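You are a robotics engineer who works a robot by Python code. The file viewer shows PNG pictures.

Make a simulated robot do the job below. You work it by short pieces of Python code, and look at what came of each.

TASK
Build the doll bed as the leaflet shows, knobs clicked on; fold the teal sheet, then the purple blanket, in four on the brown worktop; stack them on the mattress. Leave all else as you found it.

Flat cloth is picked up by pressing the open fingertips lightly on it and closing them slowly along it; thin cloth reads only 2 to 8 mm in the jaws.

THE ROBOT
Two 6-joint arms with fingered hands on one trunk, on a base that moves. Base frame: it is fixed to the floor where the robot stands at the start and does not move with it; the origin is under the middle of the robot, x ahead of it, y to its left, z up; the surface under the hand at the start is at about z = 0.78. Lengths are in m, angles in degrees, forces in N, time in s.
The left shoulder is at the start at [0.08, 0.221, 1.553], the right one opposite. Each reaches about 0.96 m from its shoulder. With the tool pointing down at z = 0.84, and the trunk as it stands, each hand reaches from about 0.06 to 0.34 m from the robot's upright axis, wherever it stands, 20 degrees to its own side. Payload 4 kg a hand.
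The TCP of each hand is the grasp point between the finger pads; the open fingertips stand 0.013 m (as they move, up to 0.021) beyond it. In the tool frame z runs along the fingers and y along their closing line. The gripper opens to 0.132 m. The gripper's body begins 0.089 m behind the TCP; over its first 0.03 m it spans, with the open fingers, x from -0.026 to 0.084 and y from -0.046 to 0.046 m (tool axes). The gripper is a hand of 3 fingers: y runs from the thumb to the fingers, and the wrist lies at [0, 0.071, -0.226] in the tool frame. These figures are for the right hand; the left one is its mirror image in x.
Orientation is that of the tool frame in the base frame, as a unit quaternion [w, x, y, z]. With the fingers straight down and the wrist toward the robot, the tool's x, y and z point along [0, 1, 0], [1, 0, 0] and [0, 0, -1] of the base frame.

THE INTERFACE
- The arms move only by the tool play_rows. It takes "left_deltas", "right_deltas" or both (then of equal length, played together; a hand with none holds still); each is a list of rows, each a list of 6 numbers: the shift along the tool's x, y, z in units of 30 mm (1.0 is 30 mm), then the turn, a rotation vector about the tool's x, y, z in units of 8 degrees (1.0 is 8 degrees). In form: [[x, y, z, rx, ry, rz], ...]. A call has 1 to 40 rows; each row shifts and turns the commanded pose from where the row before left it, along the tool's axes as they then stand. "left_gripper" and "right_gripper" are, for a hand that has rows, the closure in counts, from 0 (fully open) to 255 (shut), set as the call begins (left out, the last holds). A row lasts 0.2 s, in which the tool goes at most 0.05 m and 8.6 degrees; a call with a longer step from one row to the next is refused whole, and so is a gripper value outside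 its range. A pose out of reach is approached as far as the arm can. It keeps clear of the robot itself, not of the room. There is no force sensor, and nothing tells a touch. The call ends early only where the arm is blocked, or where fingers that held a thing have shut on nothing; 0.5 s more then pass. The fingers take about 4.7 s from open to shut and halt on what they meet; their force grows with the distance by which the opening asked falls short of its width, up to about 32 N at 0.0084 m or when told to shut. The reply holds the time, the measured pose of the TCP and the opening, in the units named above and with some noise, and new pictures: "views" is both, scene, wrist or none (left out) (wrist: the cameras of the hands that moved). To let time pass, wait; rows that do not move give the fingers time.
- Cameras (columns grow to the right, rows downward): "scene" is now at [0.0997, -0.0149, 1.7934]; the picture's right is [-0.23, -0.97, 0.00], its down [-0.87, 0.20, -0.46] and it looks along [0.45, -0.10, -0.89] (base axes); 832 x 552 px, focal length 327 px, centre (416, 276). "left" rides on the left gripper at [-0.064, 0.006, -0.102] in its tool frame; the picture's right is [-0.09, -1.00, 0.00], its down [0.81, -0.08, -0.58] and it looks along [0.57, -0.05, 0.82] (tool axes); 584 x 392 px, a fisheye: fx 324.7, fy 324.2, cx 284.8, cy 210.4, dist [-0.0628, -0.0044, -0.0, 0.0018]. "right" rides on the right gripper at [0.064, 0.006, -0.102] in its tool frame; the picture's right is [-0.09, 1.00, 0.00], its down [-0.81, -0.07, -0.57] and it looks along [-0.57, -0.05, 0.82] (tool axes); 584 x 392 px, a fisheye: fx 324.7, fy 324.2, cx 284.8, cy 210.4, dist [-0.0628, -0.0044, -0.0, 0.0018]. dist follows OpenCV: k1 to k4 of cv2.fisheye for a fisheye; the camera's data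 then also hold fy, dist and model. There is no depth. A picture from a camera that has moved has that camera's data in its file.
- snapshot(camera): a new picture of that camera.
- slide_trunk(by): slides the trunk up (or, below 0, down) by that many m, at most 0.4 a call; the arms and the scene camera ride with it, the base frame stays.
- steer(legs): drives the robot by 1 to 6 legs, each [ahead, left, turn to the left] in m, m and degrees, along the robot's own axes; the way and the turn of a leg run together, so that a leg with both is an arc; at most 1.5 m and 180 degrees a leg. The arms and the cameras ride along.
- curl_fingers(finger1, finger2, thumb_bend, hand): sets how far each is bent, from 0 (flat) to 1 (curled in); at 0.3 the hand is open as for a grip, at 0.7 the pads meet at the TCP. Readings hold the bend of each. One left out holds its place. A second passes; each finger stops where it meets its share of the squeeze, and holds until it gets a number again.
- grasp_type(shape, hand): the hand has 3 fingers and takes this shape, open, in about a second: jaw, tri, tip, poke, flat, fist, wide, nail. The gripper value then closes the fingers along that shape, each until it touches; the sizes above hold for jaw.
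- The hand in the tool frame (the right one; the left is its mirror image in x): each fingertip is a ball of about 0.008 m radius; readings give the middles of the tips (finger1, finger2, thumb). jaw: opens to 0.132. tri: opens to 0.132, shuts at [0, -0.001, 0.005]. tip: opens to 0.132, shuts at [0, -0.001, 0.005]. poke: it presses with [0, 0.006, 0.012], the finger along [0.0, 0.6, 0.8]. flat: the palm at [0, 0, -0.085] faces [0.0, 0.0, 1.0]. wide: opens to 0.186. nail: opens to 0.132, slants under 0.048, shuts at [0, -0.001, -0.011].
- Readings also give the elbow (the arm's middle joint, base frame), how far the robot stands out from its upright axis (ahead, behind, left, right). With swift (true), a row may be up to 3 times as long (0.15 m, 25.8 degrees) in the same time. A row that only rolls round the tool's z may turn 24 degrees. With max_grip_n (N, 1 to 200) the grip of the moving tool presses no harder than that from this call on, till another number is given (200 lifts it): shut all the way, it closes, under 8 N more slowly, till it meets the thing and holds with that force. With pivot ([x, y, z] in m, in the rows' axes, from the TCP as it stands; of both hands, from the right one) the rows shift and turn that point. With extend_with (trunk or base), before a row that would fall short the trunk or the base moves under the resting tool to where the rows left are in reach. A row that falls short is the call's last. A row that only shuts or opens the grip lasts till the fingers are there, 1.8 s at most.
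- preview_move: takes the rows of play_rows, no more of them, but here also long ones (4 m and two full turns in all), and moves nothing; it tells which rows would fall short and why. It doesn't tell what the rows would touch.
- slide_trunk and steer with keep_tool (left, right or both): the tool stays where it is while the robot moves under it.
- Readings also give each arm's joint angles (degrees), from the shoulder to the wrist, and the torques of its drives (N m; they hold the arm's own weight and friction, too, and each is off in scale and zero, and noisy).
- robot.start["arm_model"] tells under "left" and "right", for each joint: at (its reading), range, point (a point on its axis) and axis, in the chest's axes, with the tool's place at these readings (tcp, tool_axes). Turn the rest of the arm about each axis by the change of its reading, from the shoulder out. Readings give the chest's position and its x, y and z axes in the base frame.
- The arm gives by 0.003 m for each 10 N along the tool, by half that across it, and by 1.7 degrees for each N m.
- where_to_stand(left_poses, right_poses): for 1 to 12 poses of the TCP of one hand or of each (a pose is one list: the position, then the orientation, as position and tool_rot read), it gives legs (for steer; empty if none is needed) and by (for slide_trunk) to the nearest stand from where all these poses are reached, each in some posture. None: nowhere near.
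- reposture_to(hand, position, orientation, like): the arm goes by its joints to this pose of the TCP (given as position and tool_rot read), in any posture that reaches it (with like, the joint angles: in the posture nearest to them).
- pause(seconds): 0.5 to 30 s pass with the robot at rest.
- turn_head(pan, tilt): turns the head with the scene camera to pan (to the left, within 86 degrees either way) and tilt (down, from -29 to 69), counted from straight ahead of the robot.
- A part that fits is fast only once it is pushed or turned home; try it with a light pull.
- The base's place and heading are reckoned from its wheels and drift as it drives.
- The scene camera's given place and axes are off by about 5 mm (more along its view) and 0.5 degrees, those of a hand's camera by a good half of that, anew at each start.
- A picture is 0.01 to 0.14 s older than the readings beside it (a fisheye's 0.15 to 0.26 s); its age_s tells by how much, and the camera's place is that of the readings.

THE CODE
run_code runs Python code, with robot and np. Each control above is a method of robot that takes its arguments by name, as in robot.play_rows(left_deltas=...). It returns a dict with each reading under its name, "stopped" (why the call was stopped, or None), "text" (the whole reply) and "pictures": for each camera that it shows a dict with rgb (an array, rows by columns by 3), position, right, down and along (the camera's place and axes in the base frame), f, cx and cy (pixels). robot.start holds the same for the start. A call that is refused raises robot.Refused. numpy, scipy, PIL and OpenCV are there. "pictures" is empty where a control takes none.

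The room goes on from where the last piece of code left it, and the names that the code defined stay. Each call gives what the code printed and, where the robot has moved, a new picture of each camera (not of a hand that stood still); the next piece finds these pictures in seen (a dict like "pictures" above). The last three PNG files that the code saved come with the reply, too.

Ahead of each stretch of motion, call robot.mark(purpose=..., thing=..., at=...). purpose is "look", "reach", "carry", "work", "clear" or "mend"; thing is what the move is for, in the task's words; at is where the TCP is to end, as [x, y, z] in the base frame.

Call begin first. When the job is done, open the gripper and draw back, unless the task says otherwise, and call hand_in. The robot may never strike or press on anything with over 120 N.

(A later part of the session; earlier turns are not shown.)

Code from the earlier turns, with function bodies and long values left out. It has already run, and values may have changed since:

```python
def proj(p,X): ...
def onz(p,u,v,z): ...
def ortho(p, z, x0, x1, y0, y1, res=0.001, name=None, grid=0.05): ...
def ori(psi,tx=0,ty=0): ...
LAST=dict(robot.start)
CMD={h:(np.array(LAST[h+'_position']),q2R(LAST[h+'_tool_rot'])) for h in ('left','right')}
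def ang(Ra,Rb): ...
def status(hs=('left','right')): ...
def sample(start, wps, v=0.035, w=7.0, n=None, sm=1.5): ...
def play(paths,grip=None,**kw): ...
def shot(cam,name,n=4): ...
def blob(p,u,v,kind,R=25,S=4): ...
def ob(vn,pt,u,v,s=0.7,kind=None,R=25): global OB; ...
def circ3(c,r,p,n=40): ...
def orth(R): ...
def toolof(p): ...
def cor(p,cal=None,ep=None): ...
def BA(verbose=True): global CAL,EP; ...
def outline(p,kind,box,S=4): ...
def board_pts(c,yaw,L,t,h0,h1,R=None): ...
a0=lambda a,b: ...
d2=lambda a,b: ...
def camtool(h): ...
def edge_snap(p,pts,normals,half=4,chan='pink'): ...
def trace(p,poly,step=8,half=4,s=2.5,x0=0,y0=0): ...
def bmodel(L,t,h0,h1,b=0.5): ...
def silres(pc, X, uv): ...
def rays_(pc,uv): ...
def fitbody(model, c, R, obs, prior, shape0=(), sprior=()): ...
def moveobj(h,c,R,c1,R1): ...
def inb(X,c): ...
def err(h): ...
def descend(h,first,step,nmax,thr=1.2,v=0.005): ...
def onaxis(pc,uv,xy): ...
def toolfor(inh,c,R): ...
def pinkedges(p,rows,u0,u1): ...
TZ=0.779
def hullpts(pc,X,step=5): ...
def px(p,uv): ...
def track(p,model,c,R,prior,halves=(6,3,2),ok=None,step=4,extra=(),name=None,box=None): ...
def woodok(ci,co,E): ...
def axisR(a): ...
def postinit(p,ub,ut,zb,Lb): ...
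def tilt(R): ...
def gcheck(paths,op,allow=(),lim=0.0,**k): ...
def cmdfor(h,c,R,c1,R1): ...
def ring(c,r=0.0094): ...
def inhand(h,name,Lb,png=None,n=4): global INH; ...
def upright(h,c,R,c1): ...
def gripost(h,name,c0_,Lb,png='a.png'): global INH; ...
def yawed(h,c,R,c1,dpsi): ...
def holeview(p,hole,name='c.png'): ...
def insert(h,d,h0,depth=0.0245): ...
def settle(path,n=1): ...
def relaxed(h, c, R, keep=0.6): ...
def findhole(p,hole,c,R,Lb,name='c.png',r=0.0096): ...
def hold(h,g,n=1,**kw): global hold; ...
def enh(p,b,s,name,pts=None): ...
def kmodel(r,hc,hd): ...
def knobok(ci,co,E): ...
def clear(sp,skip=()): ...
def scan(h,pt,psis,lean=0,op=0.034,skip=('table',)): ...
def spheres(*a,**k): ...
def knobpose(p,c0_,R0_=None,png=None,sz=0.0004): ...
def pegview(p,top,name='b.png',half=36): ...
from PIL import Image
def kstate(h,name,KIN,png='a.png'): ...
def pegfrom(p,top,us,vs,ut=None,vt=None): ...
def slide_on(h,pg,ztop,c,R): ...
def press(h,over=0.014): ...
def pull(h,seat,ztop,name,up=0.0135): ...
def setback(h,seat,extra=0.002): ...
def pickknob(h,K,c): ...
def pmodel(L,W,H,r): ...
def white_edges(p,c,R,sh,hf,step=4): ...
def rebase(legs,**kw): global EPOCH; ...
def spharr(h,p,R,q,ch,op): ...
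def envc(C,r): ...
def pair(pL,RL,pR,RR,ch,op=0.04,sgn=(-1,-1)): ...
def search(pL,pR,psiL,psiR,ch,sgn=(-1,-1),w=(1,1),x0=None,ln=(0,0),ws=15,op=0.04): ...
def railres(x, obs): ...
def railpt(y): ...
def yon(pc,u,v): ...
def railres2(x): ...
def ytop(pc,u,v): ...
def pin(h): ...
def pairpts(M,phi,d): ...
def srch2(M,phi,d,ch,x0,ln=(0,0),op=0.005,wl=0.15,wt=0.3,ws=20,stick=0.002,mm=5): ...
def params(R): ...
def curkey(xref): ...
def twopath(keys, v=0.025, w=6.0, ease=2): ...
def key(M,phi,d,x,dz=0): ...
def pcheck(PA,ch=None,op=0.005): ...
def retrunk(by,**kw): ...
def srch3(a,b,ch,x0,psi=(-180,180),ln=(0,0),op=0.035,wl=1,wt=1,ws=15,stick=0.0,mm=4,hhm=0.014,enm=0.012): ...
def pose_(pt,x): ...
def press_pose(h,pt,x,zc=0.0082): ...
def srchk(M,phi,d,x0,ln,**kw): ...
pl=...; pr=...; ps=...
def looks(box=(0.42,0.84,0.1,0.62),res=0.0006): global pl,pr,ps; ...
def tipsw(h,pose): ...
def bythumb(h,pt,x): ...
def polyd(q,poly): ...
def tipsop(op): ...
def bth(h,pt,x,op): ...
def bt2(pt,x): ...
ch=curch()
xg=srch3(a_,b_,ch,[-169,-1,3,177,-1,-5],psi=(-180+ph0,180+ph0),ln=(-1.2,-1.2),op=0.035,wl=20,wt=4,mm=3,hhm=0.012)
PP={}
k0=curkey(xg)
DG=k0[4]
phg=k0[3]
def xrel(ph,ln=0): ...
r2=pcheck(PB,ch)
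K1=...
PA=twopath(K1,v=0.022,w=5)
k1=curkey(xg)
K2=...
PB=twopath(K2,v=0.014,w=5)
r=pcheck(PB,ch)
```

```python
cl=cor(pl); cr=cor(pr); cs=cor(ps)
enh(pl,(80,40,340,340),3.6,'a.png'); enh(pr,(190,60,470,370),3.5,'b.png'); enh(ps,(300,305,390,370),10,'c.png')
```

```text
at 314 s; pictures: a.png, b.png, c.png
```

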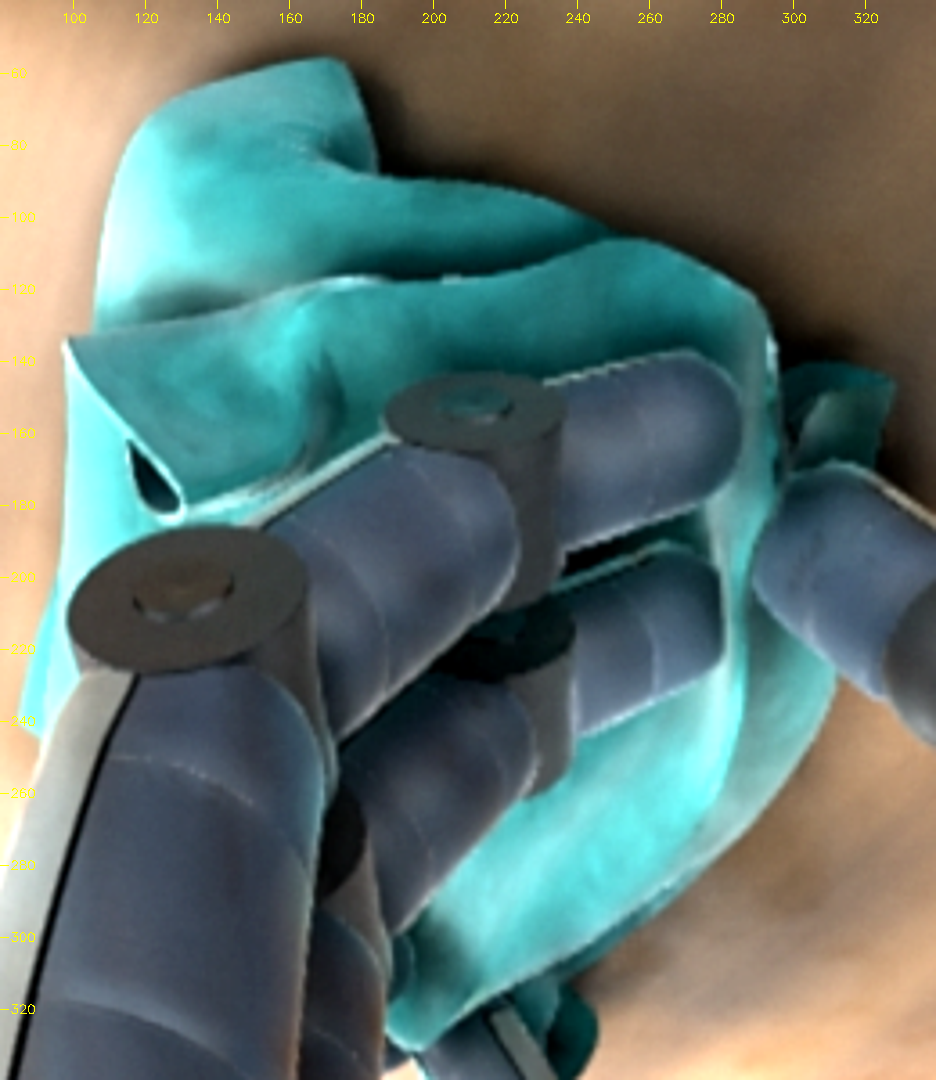

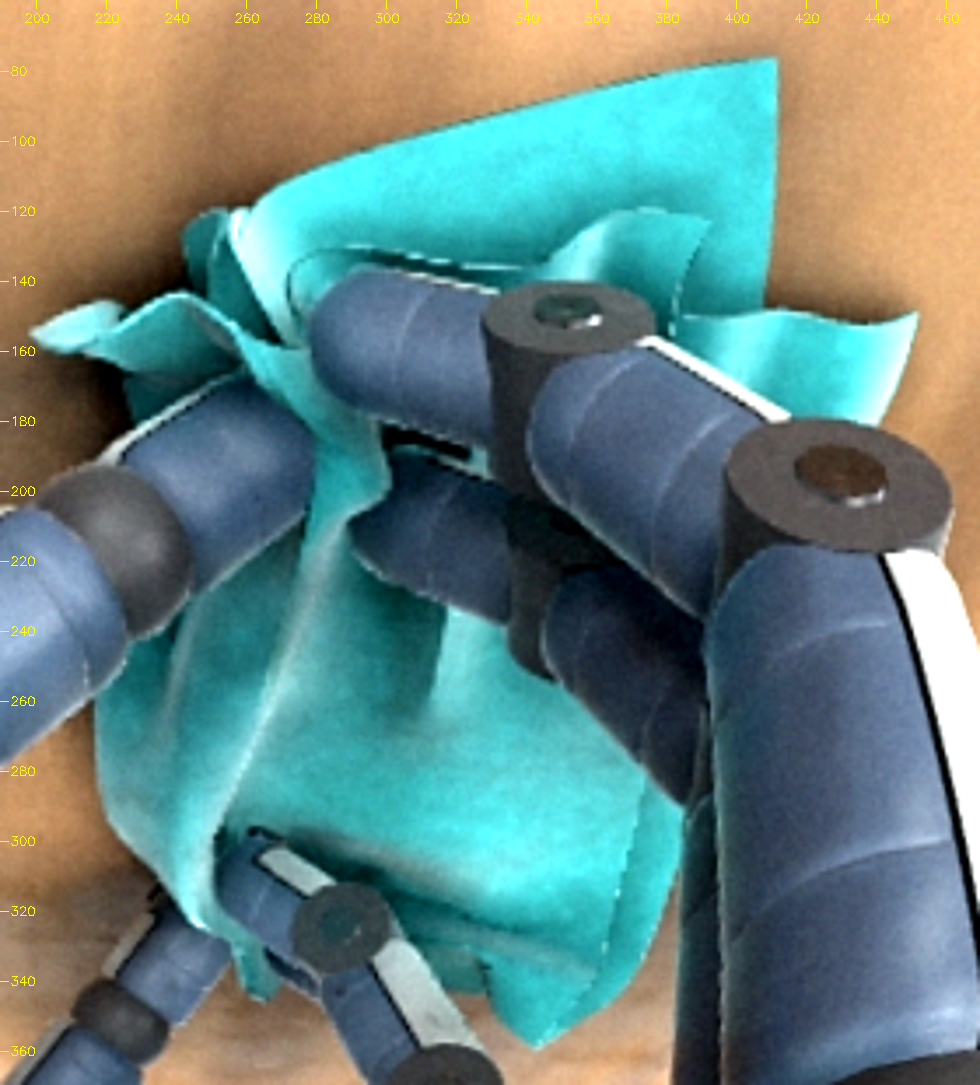

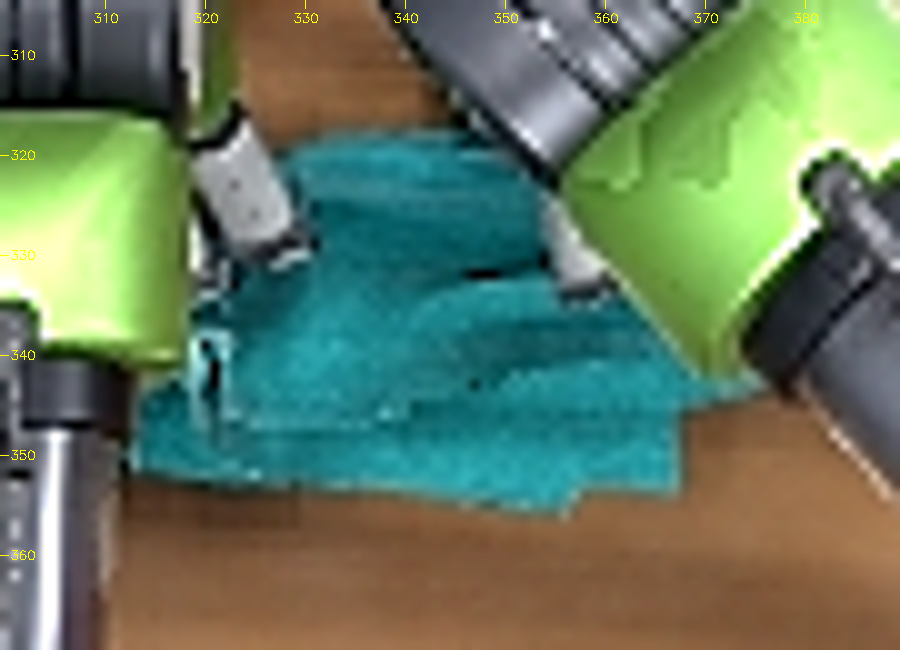

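```python
for uv in [(175,57),(185,88),(125,70),(108,100),(105,130),(250,105),(98,134),(88,238)]:
    print('L',uv,[np.round(onz(cl,*uv,z),3).tolist() for z in (0.781,0.795,0.805)],[np.round(proj(cs,onz(cl,*uv,z))).tolist() for z in (0.781,0.795,0.805)])
for uv in [(411,77),(452,149),(393,122),(199,155),(245,125),(343,358)]:
    print('R',uv,[np.round(onz(cr,*uv,z),3).tolist() for z in (0.782,0.795)])
for uv in [(356,356),(367,353.5),(375,344),(313,351),(330,353),(322,347),(340,346)]:
    print('S',uv,np.round(onz(cs,*uv,0.783),3))
print(pin('left'),pin('right'))
```

```text
L (175, 57) [[0.533, 0.576, 0.781], [0.536, 0.581, 0.795], [0.538, 0.584, 0.805]] [[311.0, 348.0], [308.0, 344.0], [306.0, 342.0]]
L (185, 88) [[0.543, 0.567, 0.781], [0.544, 0.573, 0.795], [0.546, 0.577, 0.805]] [[315.0, 345.0], [312.0, 342.0], [310.0, 340.0]]
L (125, 70) [[0.516, 0.562, 0.781], [0.521, 0.568, 0.795], [0.525, 0.573, 0.805]] [[315.0, 354.0], [311.0, 350.0], [309.0, 347.0]]
L (108, 100) [[0.514, 0.546, 0.781], [0.519, 0.554, 0.795], [0.523, 0.56, 0.805]] [[320.0, 356.0], [316.0, 351.0], [313.0, 348.0]]
L (105, 130) [[0.517, 0.532, 0.781], [0.522, 0.542, 0.795], [0.526, 0.549, 0.805]] [[326.0, 355.0], [321.0, 351.0], [318.0, 348.0]]
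L (250, 105) [[0.567, 0.574, 0.781], [0.566, 0.579, 0.795], [0.565, 0.583, 0.805]] [[315.0, 336.0], [312.0, 334.0], [309.0, 332.0]]
L (98, 134) [[0.515, 0.528, 0.781], [0.52, 0.539, 0.795], [0.524, 0.546, 0.805]] [[327.0, 356.0], [322.0, 352.0], [319.0, 349.0]]
L (88, 238) [[0.525, 0.458, 0.781], [0.529, 0.477, 0.795], [0.532, 0.491, 0.805]] [[354.0, 355.0], [347.0, 351.0], [341.0, 347.0]]
R (411, 77) [[0.565, 0.4, 0.782], [0.571, 0.398, 0.795]]
R (452, 149) [[0.531, 0.424, 0.782], [0.541, 0.419, 0.795]]
R (393, 122) [[0.565, 0.421, 0.782], [0.571, 0.416, 0.795]]
R (199, 155) [[0.639, 0.454, 0.782], [0.637, 0.446, 0.795]]
R (245, 125) [[0.623, 0.437, 0.782], [0.622, 0.431, 0.795]]
R (343, 358) [[0.506, 0.632, 0.782], [0.519, 0.604, 0.795]]
S (356, 356) [0.521 0.453 0.783]
S (367, 353.5) [0.53  0.426 0.783]
S (375, 344) [0.558 0.409 0.783]
S (313, 351) [0.524 0.568 0.783]
S (330, 353) [0.523 0.522 0.783]
S (322, 347) [0.537 0.547 0.783]
S (340, 346) [0.544 0.5   0.783]
[0.5938 0.5584 0.7954] [0.6046 0.4523 0.7954]
at 314 s; pictures: none, as the robot has not moved
```

```python
def away(h): v=-CMD[h][1][:,1].copy(); v[2]=0; return v/np.linalg.norm(v)
PP={}
for h in CMD:
    T=tipsw(h,camtool(h))[:,2]-TZ; dz=0.0112-T[2]; print(h,dz)
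    PP[h]=(CMD[h][0]+[0.003,0,dz],CMD[h][1])
play({h:sample(CMD[h],[PP[h]],n=2) for h in PP})
for h in PP: print(h,err(h),LAST[h+'_opening'],np.round((tipsw(h,camtool(h))[:,2]-TZ)*1000,1))
dirm=(away('left')+away('right'))/2
P={h:sample(CMD[h],[(CMD[h][0]+0.018*away(h)+0.006*dirm,CMD[h][1])],n=8,sm=1) for h in CMD}
r=pcheck(P,ch,op=0.04)
if r[:,0].min()>3 and r[:,1].min()>0.005:
    play({h:settle(P[h]) for h in P},grip={'left':182,'right':182})
    for h in PP: print(h,err(h),LAST[h+'_opening'],np.round((tipsw(h,camtool(h))[:,2]-TZ)*1000,1))
    looks((0.42,0.84,0.2,0.72)); cl=cor(pl); cr=cor(pr); cs=cor(ps)
    enh(pl,(60,40,400,340),3.0,'a.png'); enh(pr,(170,60,490,370),3.2,'b.png'); enh(ps,(300,295,390,365),10,'c.png')
```

```text
left -0.005011351083743053
right -0.0069857717541699105
left (array([ 0.2, -0.8,  0.7]), array([ 0.46,  0.19, -0.23])) 0.0006 [12.3 12.4 13.5]
right (array([ 1.6, -0.2,  4.4]), array([ 0.28, -0.31, -0.11])) 0.0063 [12.3 14.2 14.2]
8 rows; margin 12.7 @7, hand-hand 0.012 @0, room 0.052 @0
left (array([ 0.6, -0.6, -0.7]), array([ 0.44,  0.39, -0.2 ])) 0.0378 [10.9 12.5 12.4]
right (array([ 2.1, -1.7,  3.5]), array([0.1 , 0.15, 0.  ])) 0.0262 [10.5 11.  12.1]
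at 317 s; pictures: scene, right, left, a.png, b.png, c.png
```

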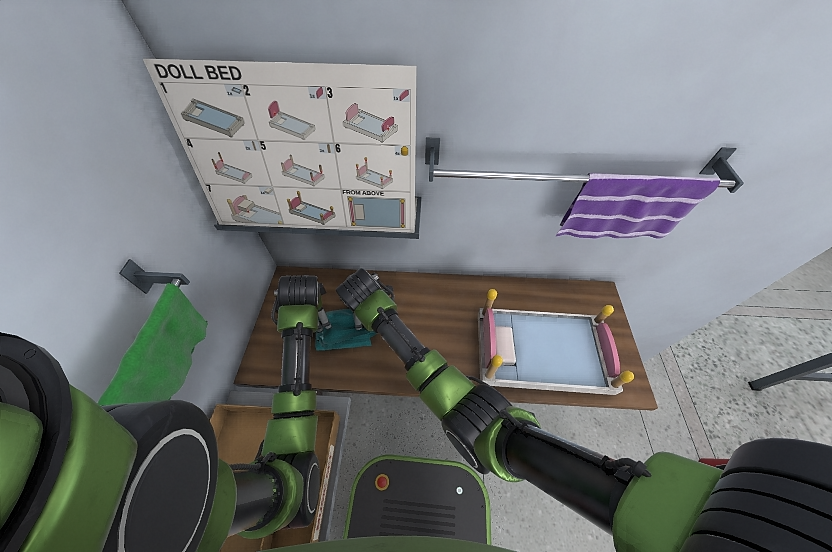

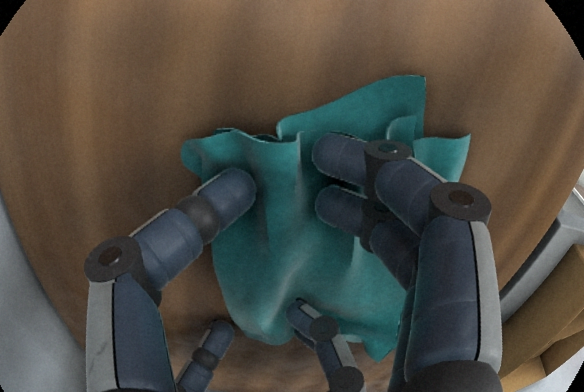

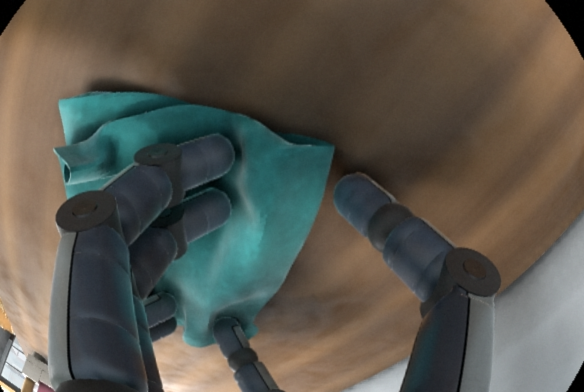

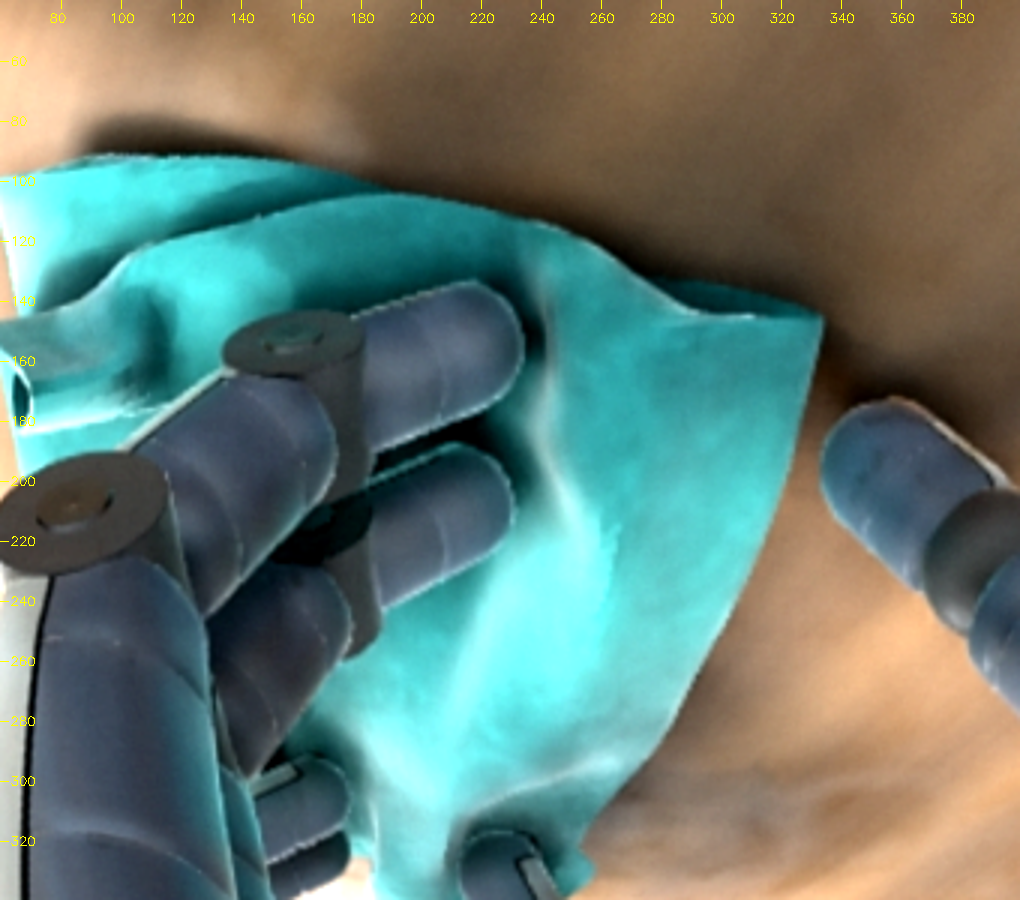

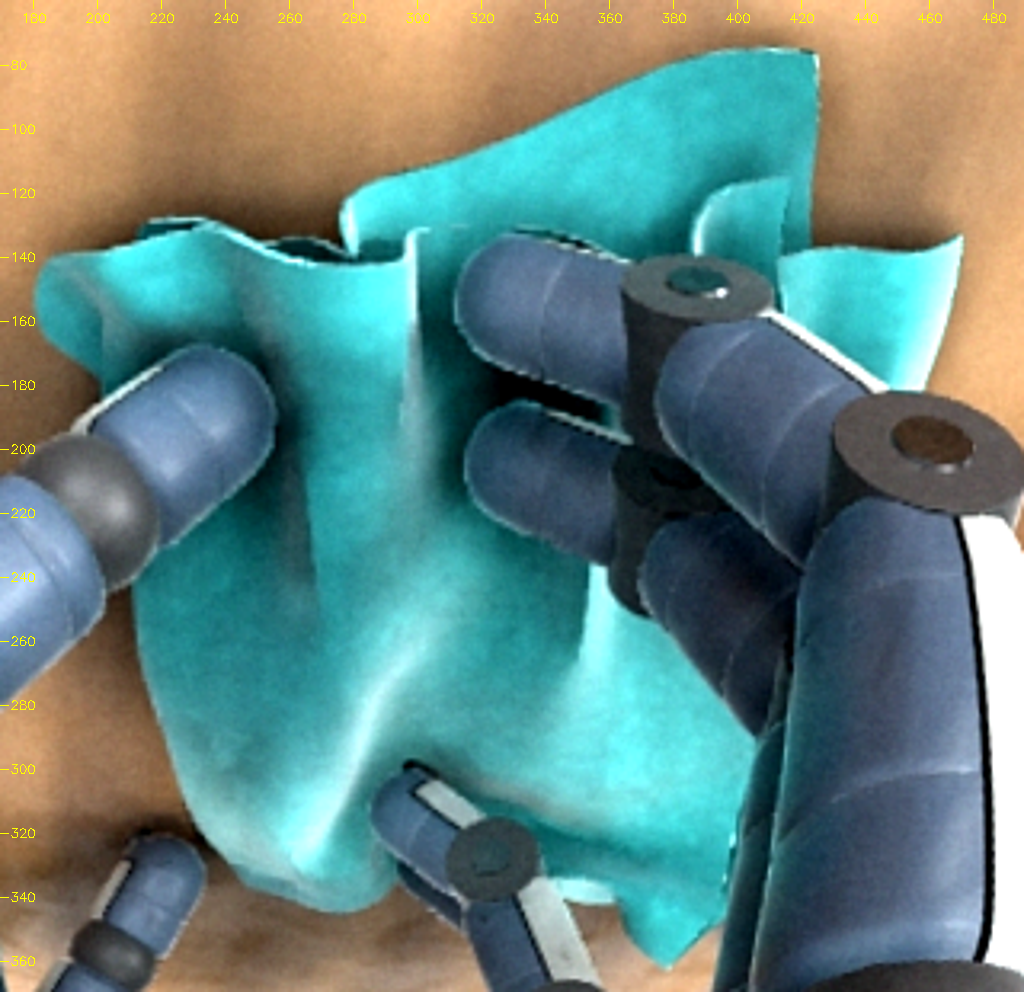

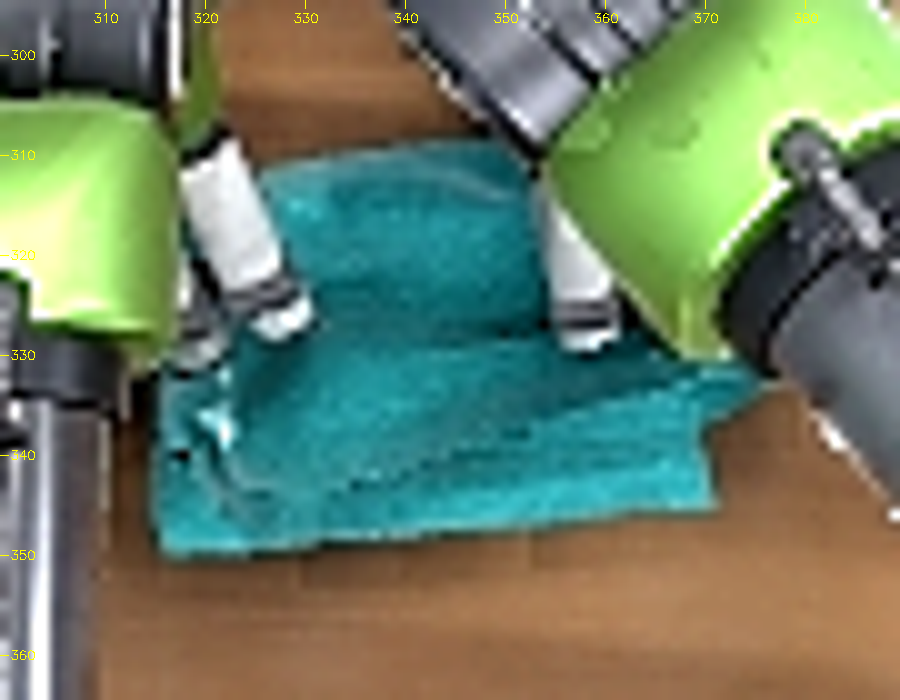

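```python
h='right'
op1=0.092; d=(op1-LAST['right_opening'])/2
n=int(round((op1-LAST['right_opening'])/0.0056))
p0=(CMD[h][0]+[0,0,0.0012],CMD[h][1])
P=sample(p0,[(p0[0]-d*away(h)+[0,0,0.0003],CMD[h][1])],n=n+1,sm=1)
r=pcheck({'right':P,'left':[CMD['left']]*len(P)},ch,op=0.06)
if r[:,0].min()>3 and r[:,1].min()>0.005:
    play({h:settle(P)},grip={h:int(255*(1-op1/0.132))},max_grip_n=25)
    for h in PP: print(h,err(h),LAST[h+'_opening'],np.round((tipsw(h,camtool(h))-[0,0,TZ])*1000,1).tolist())
    looks((0.42,0.84,0.2,0.72)); cl=cor(pl); cr=cor(pr); cs=cor(ps)
    enh(pl,(40,40,400,360),2.8,'a.png'); enh(pr,(100,50,490,370),2.7,'b.png'); enh(ps,(300,295,390,365),10,'c.png')
```

```text
13 rows; margin 12.7 @0, hand-hand 0.015 @0, room 0.052 @0
left (array([ 1. , -0.4, -0.9]), array([ 0.44,  0.32, -0.23])) 0.0384 [[588.6, 567.8, 12.1], [600.6, 546.1, 12.3], [642.9, 584.1, 12.3]]
right (array([ 3.1, -1.3,  2.6]), array([ 0.21, -0.07, -0.08])) 0.038 [[579.1, 429.1, 11.0], [572.1, 452.5, 12.4], [625.9, 457.4, 12.8]]
at 320 s; pictures: scene, right, a.png, b.png, c.png
```

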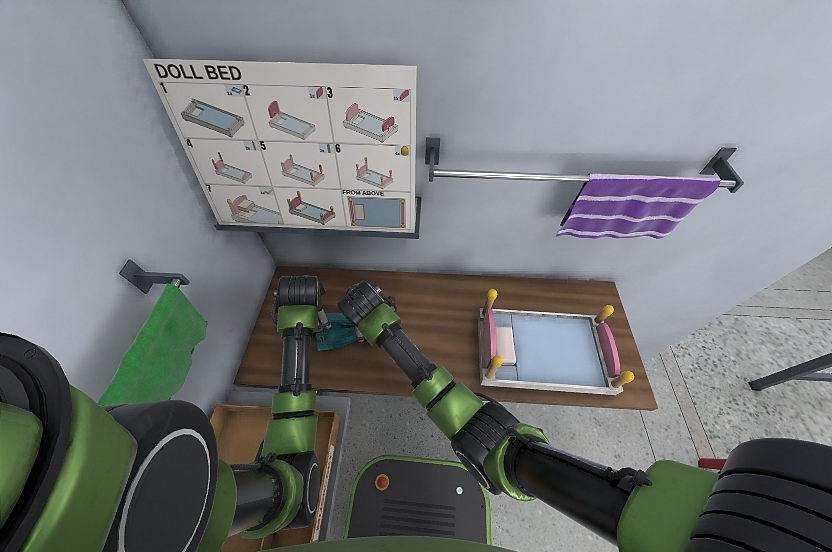

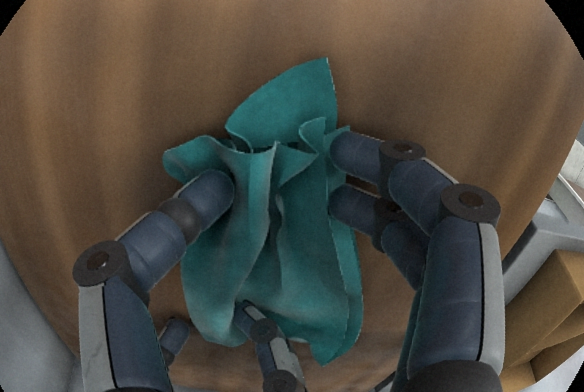

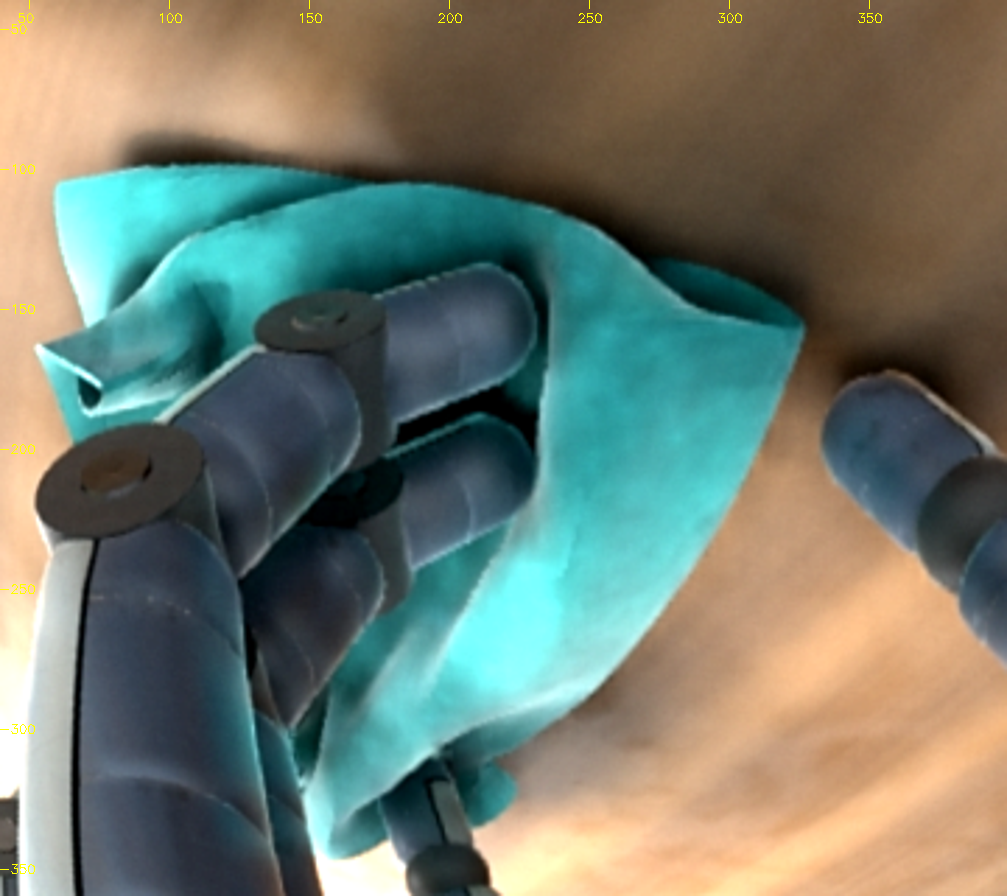

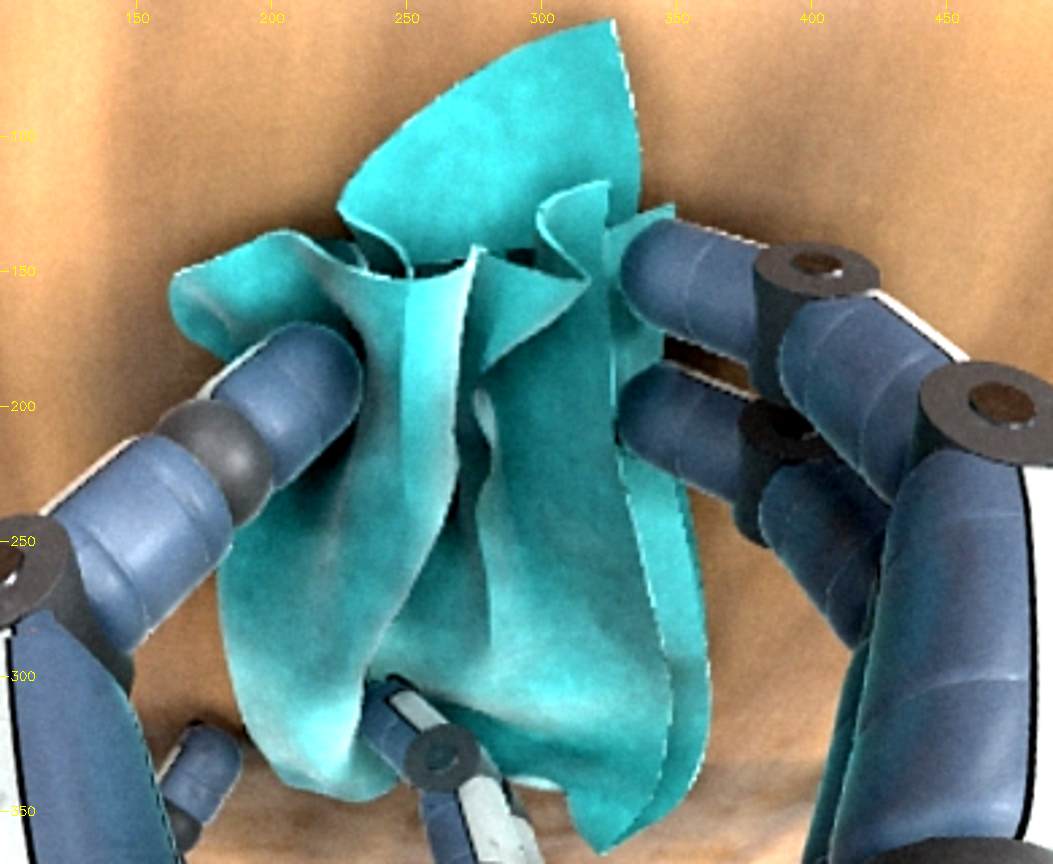

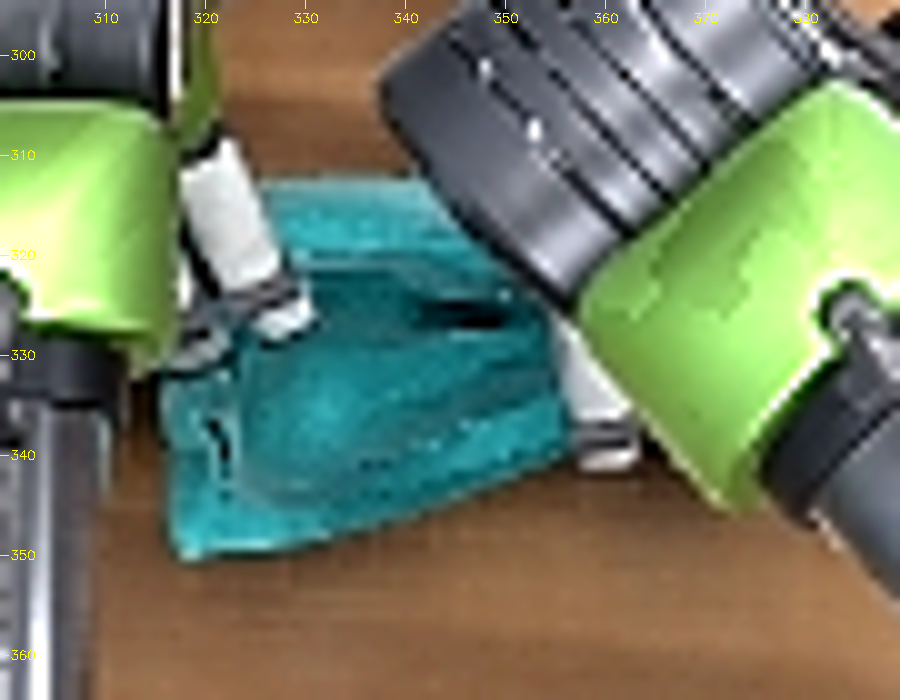

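```python
robot.mark(purpose='mend',thing='teal sheet',at=[float(v) for v in CMD['right'][0]])
t0=LAST['time']
r=hold('right',85,4)
print(LAST['time']-t0,LAST['right_opening'],LAST['right_bend'],r['stopped'],err('right'))
for i in range(3):
    r=robot.snapshot(camera='right'); print(r.get('time'),r.get('right_opening'))
pr=shot('right','r_now'); enh(pr,(100,50,490,370),2.7,'b.png')
```

```text
2.0 0.0882 [0.43, 0.43, 0.44] None (array([ 3.3, -1.5,  2.2]), array([ 0.25, -0.1 , -0.12]))
None None
None None
None None
at 322 s; pictures: scene, right, b.png
```

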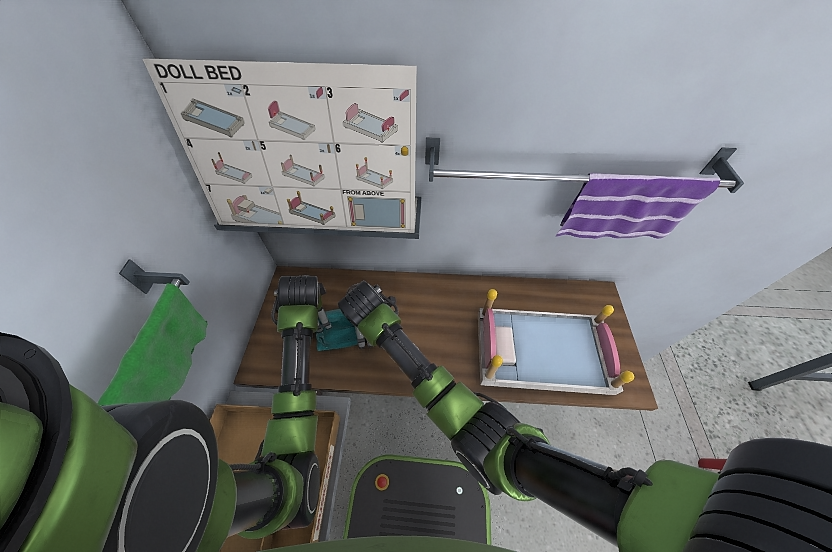

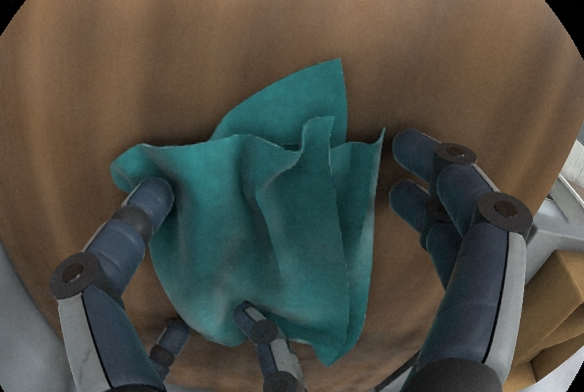

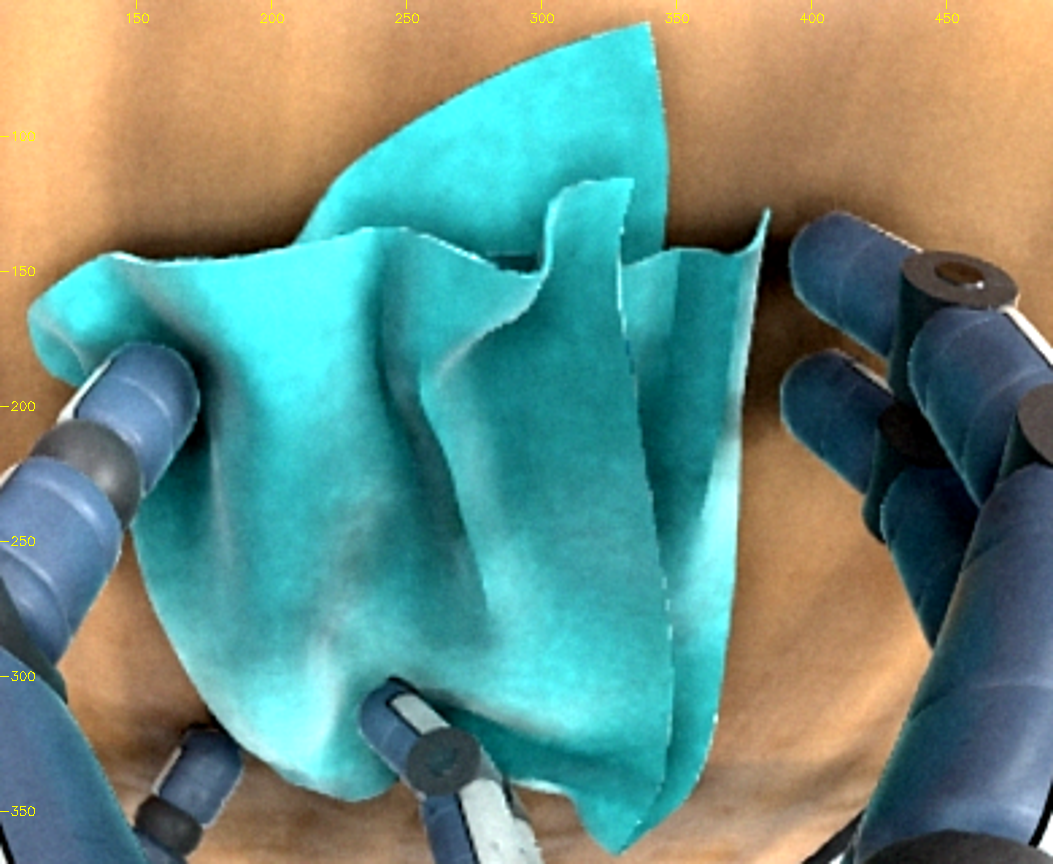

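```python
robot.mark(purpose='clear',thing='teal sheet',at=[0.53,0.33,0.90])
P={'left':sample(CMD['left'],[(CMD['left'][0]+[0,0,0.035],CMD['left'][1]),(np.array([0.50,0.585,0.92]),ori(-152,14,3))],n=9),
   'right':sample(CMD['right'],[(CMD['right'][0]+[0,0,0.035],CMD['right'][1]),(np.array([0.52,0.385,0.91]),ori(190,14,-8))],n=9)}
r=pcheck(P,ch,op=0.088); print(np.round(r.T,3))
if r[:,0].min()>3 and r[:,1].min()>0.005:
    play({h:settle(P[h]) for h in P})
    looks((0.42,0.84,0.2,0.72)); cl=cor(pl); cr=cor(pr); cs=cor(ps)
    enh(ps,(295,290,395,365),10,'a.png')
```

```text
9 rows; margin 3.9 @8, hand-hand 0.025 @0, room 0.052 @2
[[12.468 11.754 10.828  9.78   8.659  7.428  6.025  4.536  3.86 ]
 [ 0.025  0.026  0.033  0.044  0.056  0.068  0.08   0.09   0.094]
 [ 0.052  0.052  0.052  0.052  0.054  0.057  0.062  0.069  0.072]]
at 324 s; pictures: scene, right, left, b.png, c.png, a.png
```

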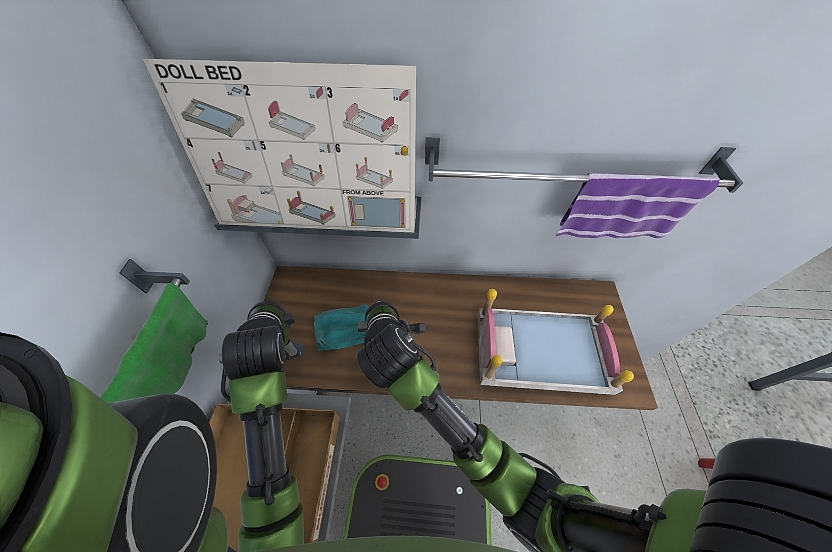

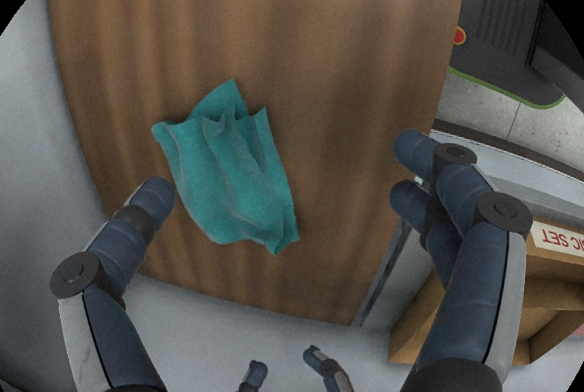

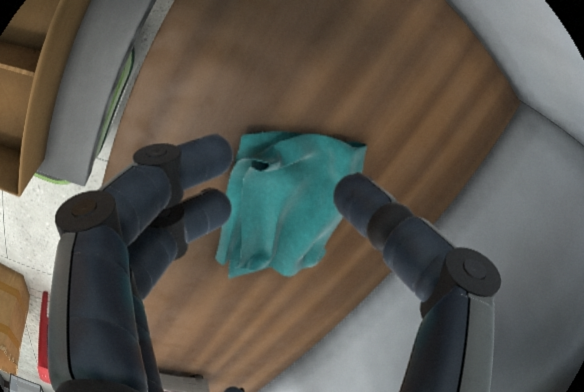

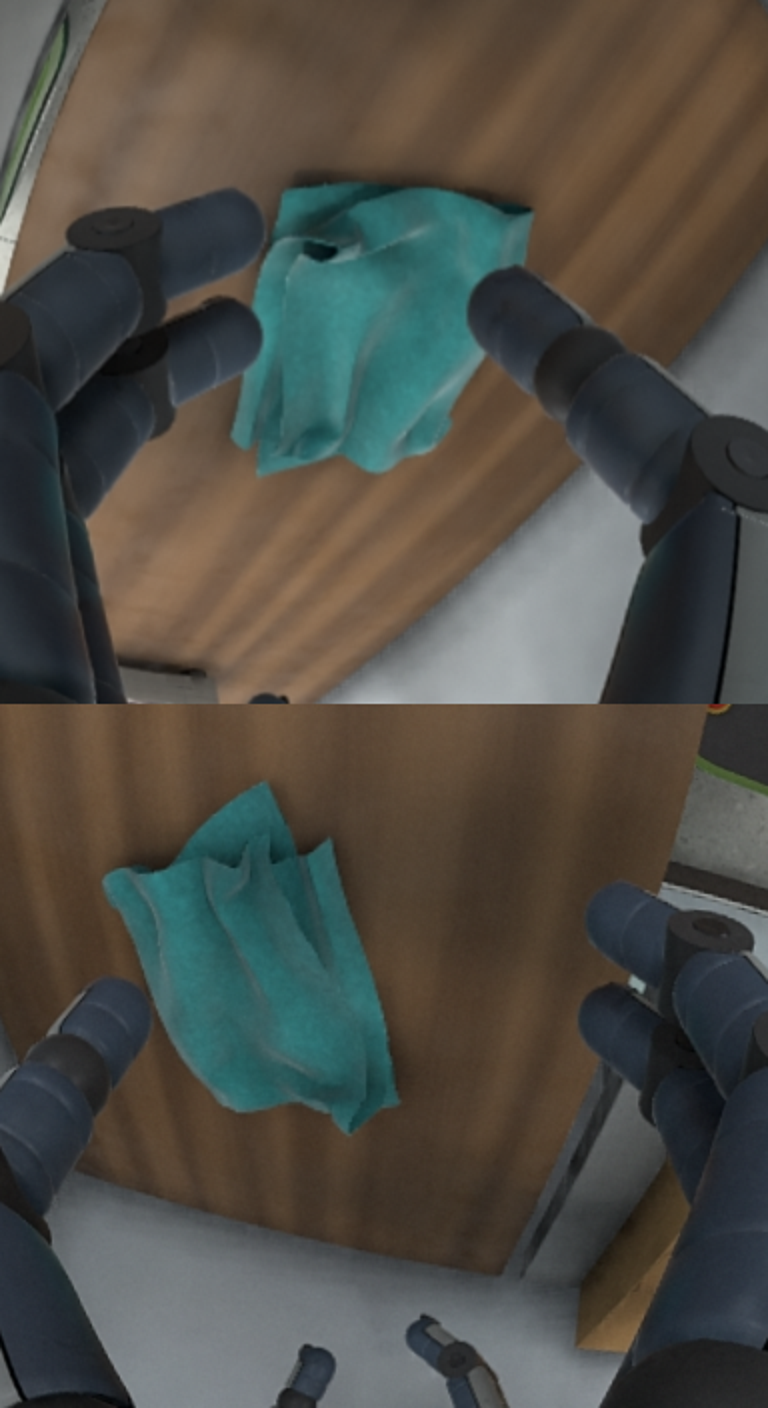

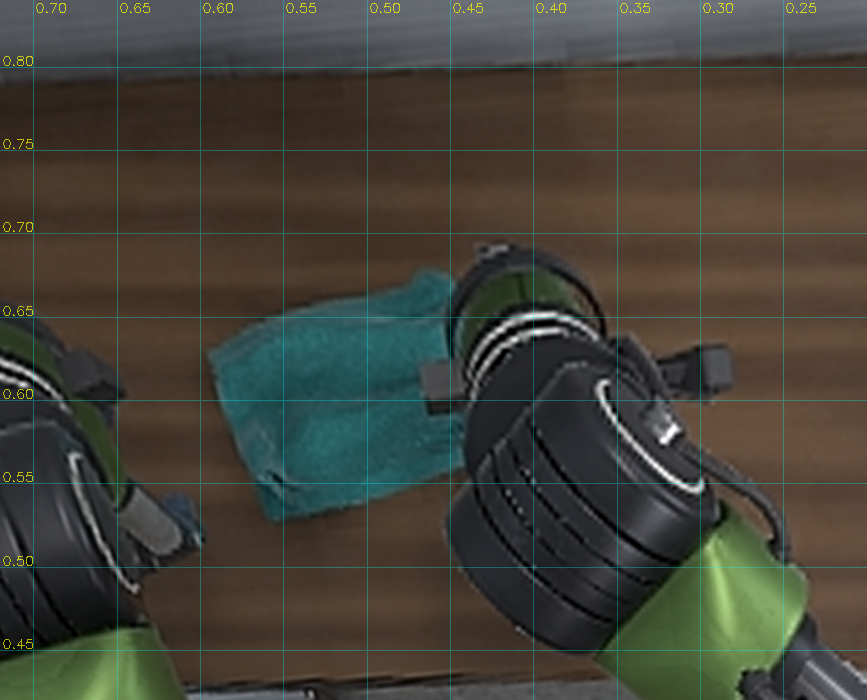

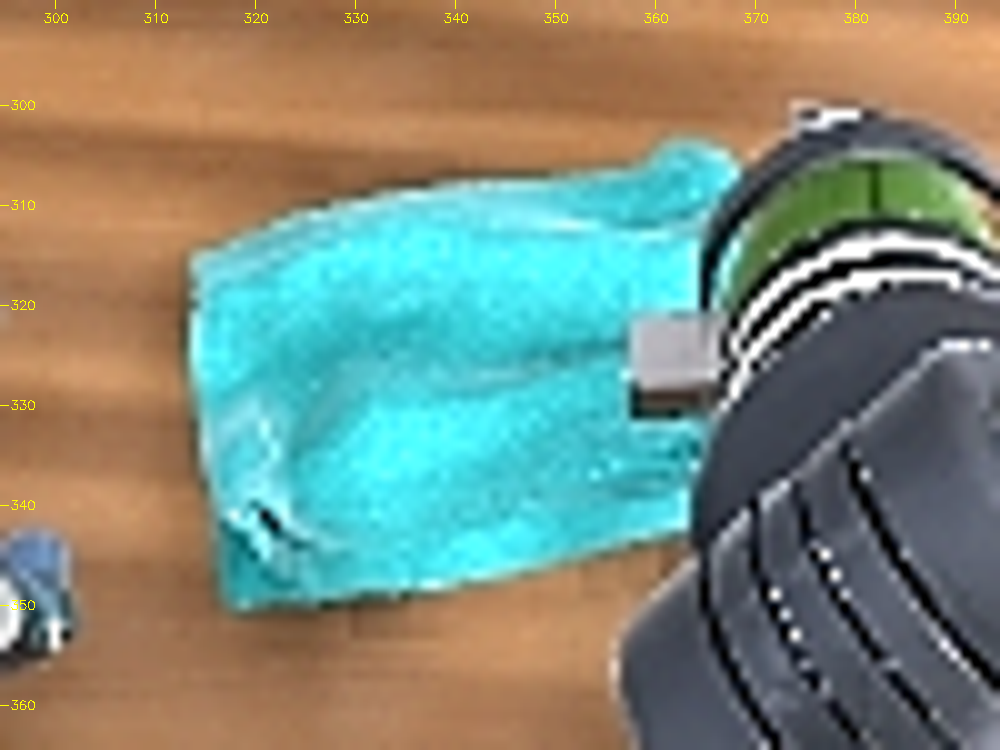

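```python
enh(pr,(140,65,320,270),5,'a.png'); enh(pl,(205,115,380,290),5.5,'b.png')
i1=ortho(cr,TZ+0.008,0.50,0.70,0.37,0.63,res=0.0004,grid=0.02); i2=ortho(cl,TZ+0.008,0.50,0.70,0.37,0.63,res=0.0004,grid=0.02)
Image.fromarray(np.clip(np.vstack([i1,i2]).astype(float)*1.4,0,255).astype(np.uint8)).save('c.png')
```

```text
at 324 s; pictures: a.png, b.png, c.png
```

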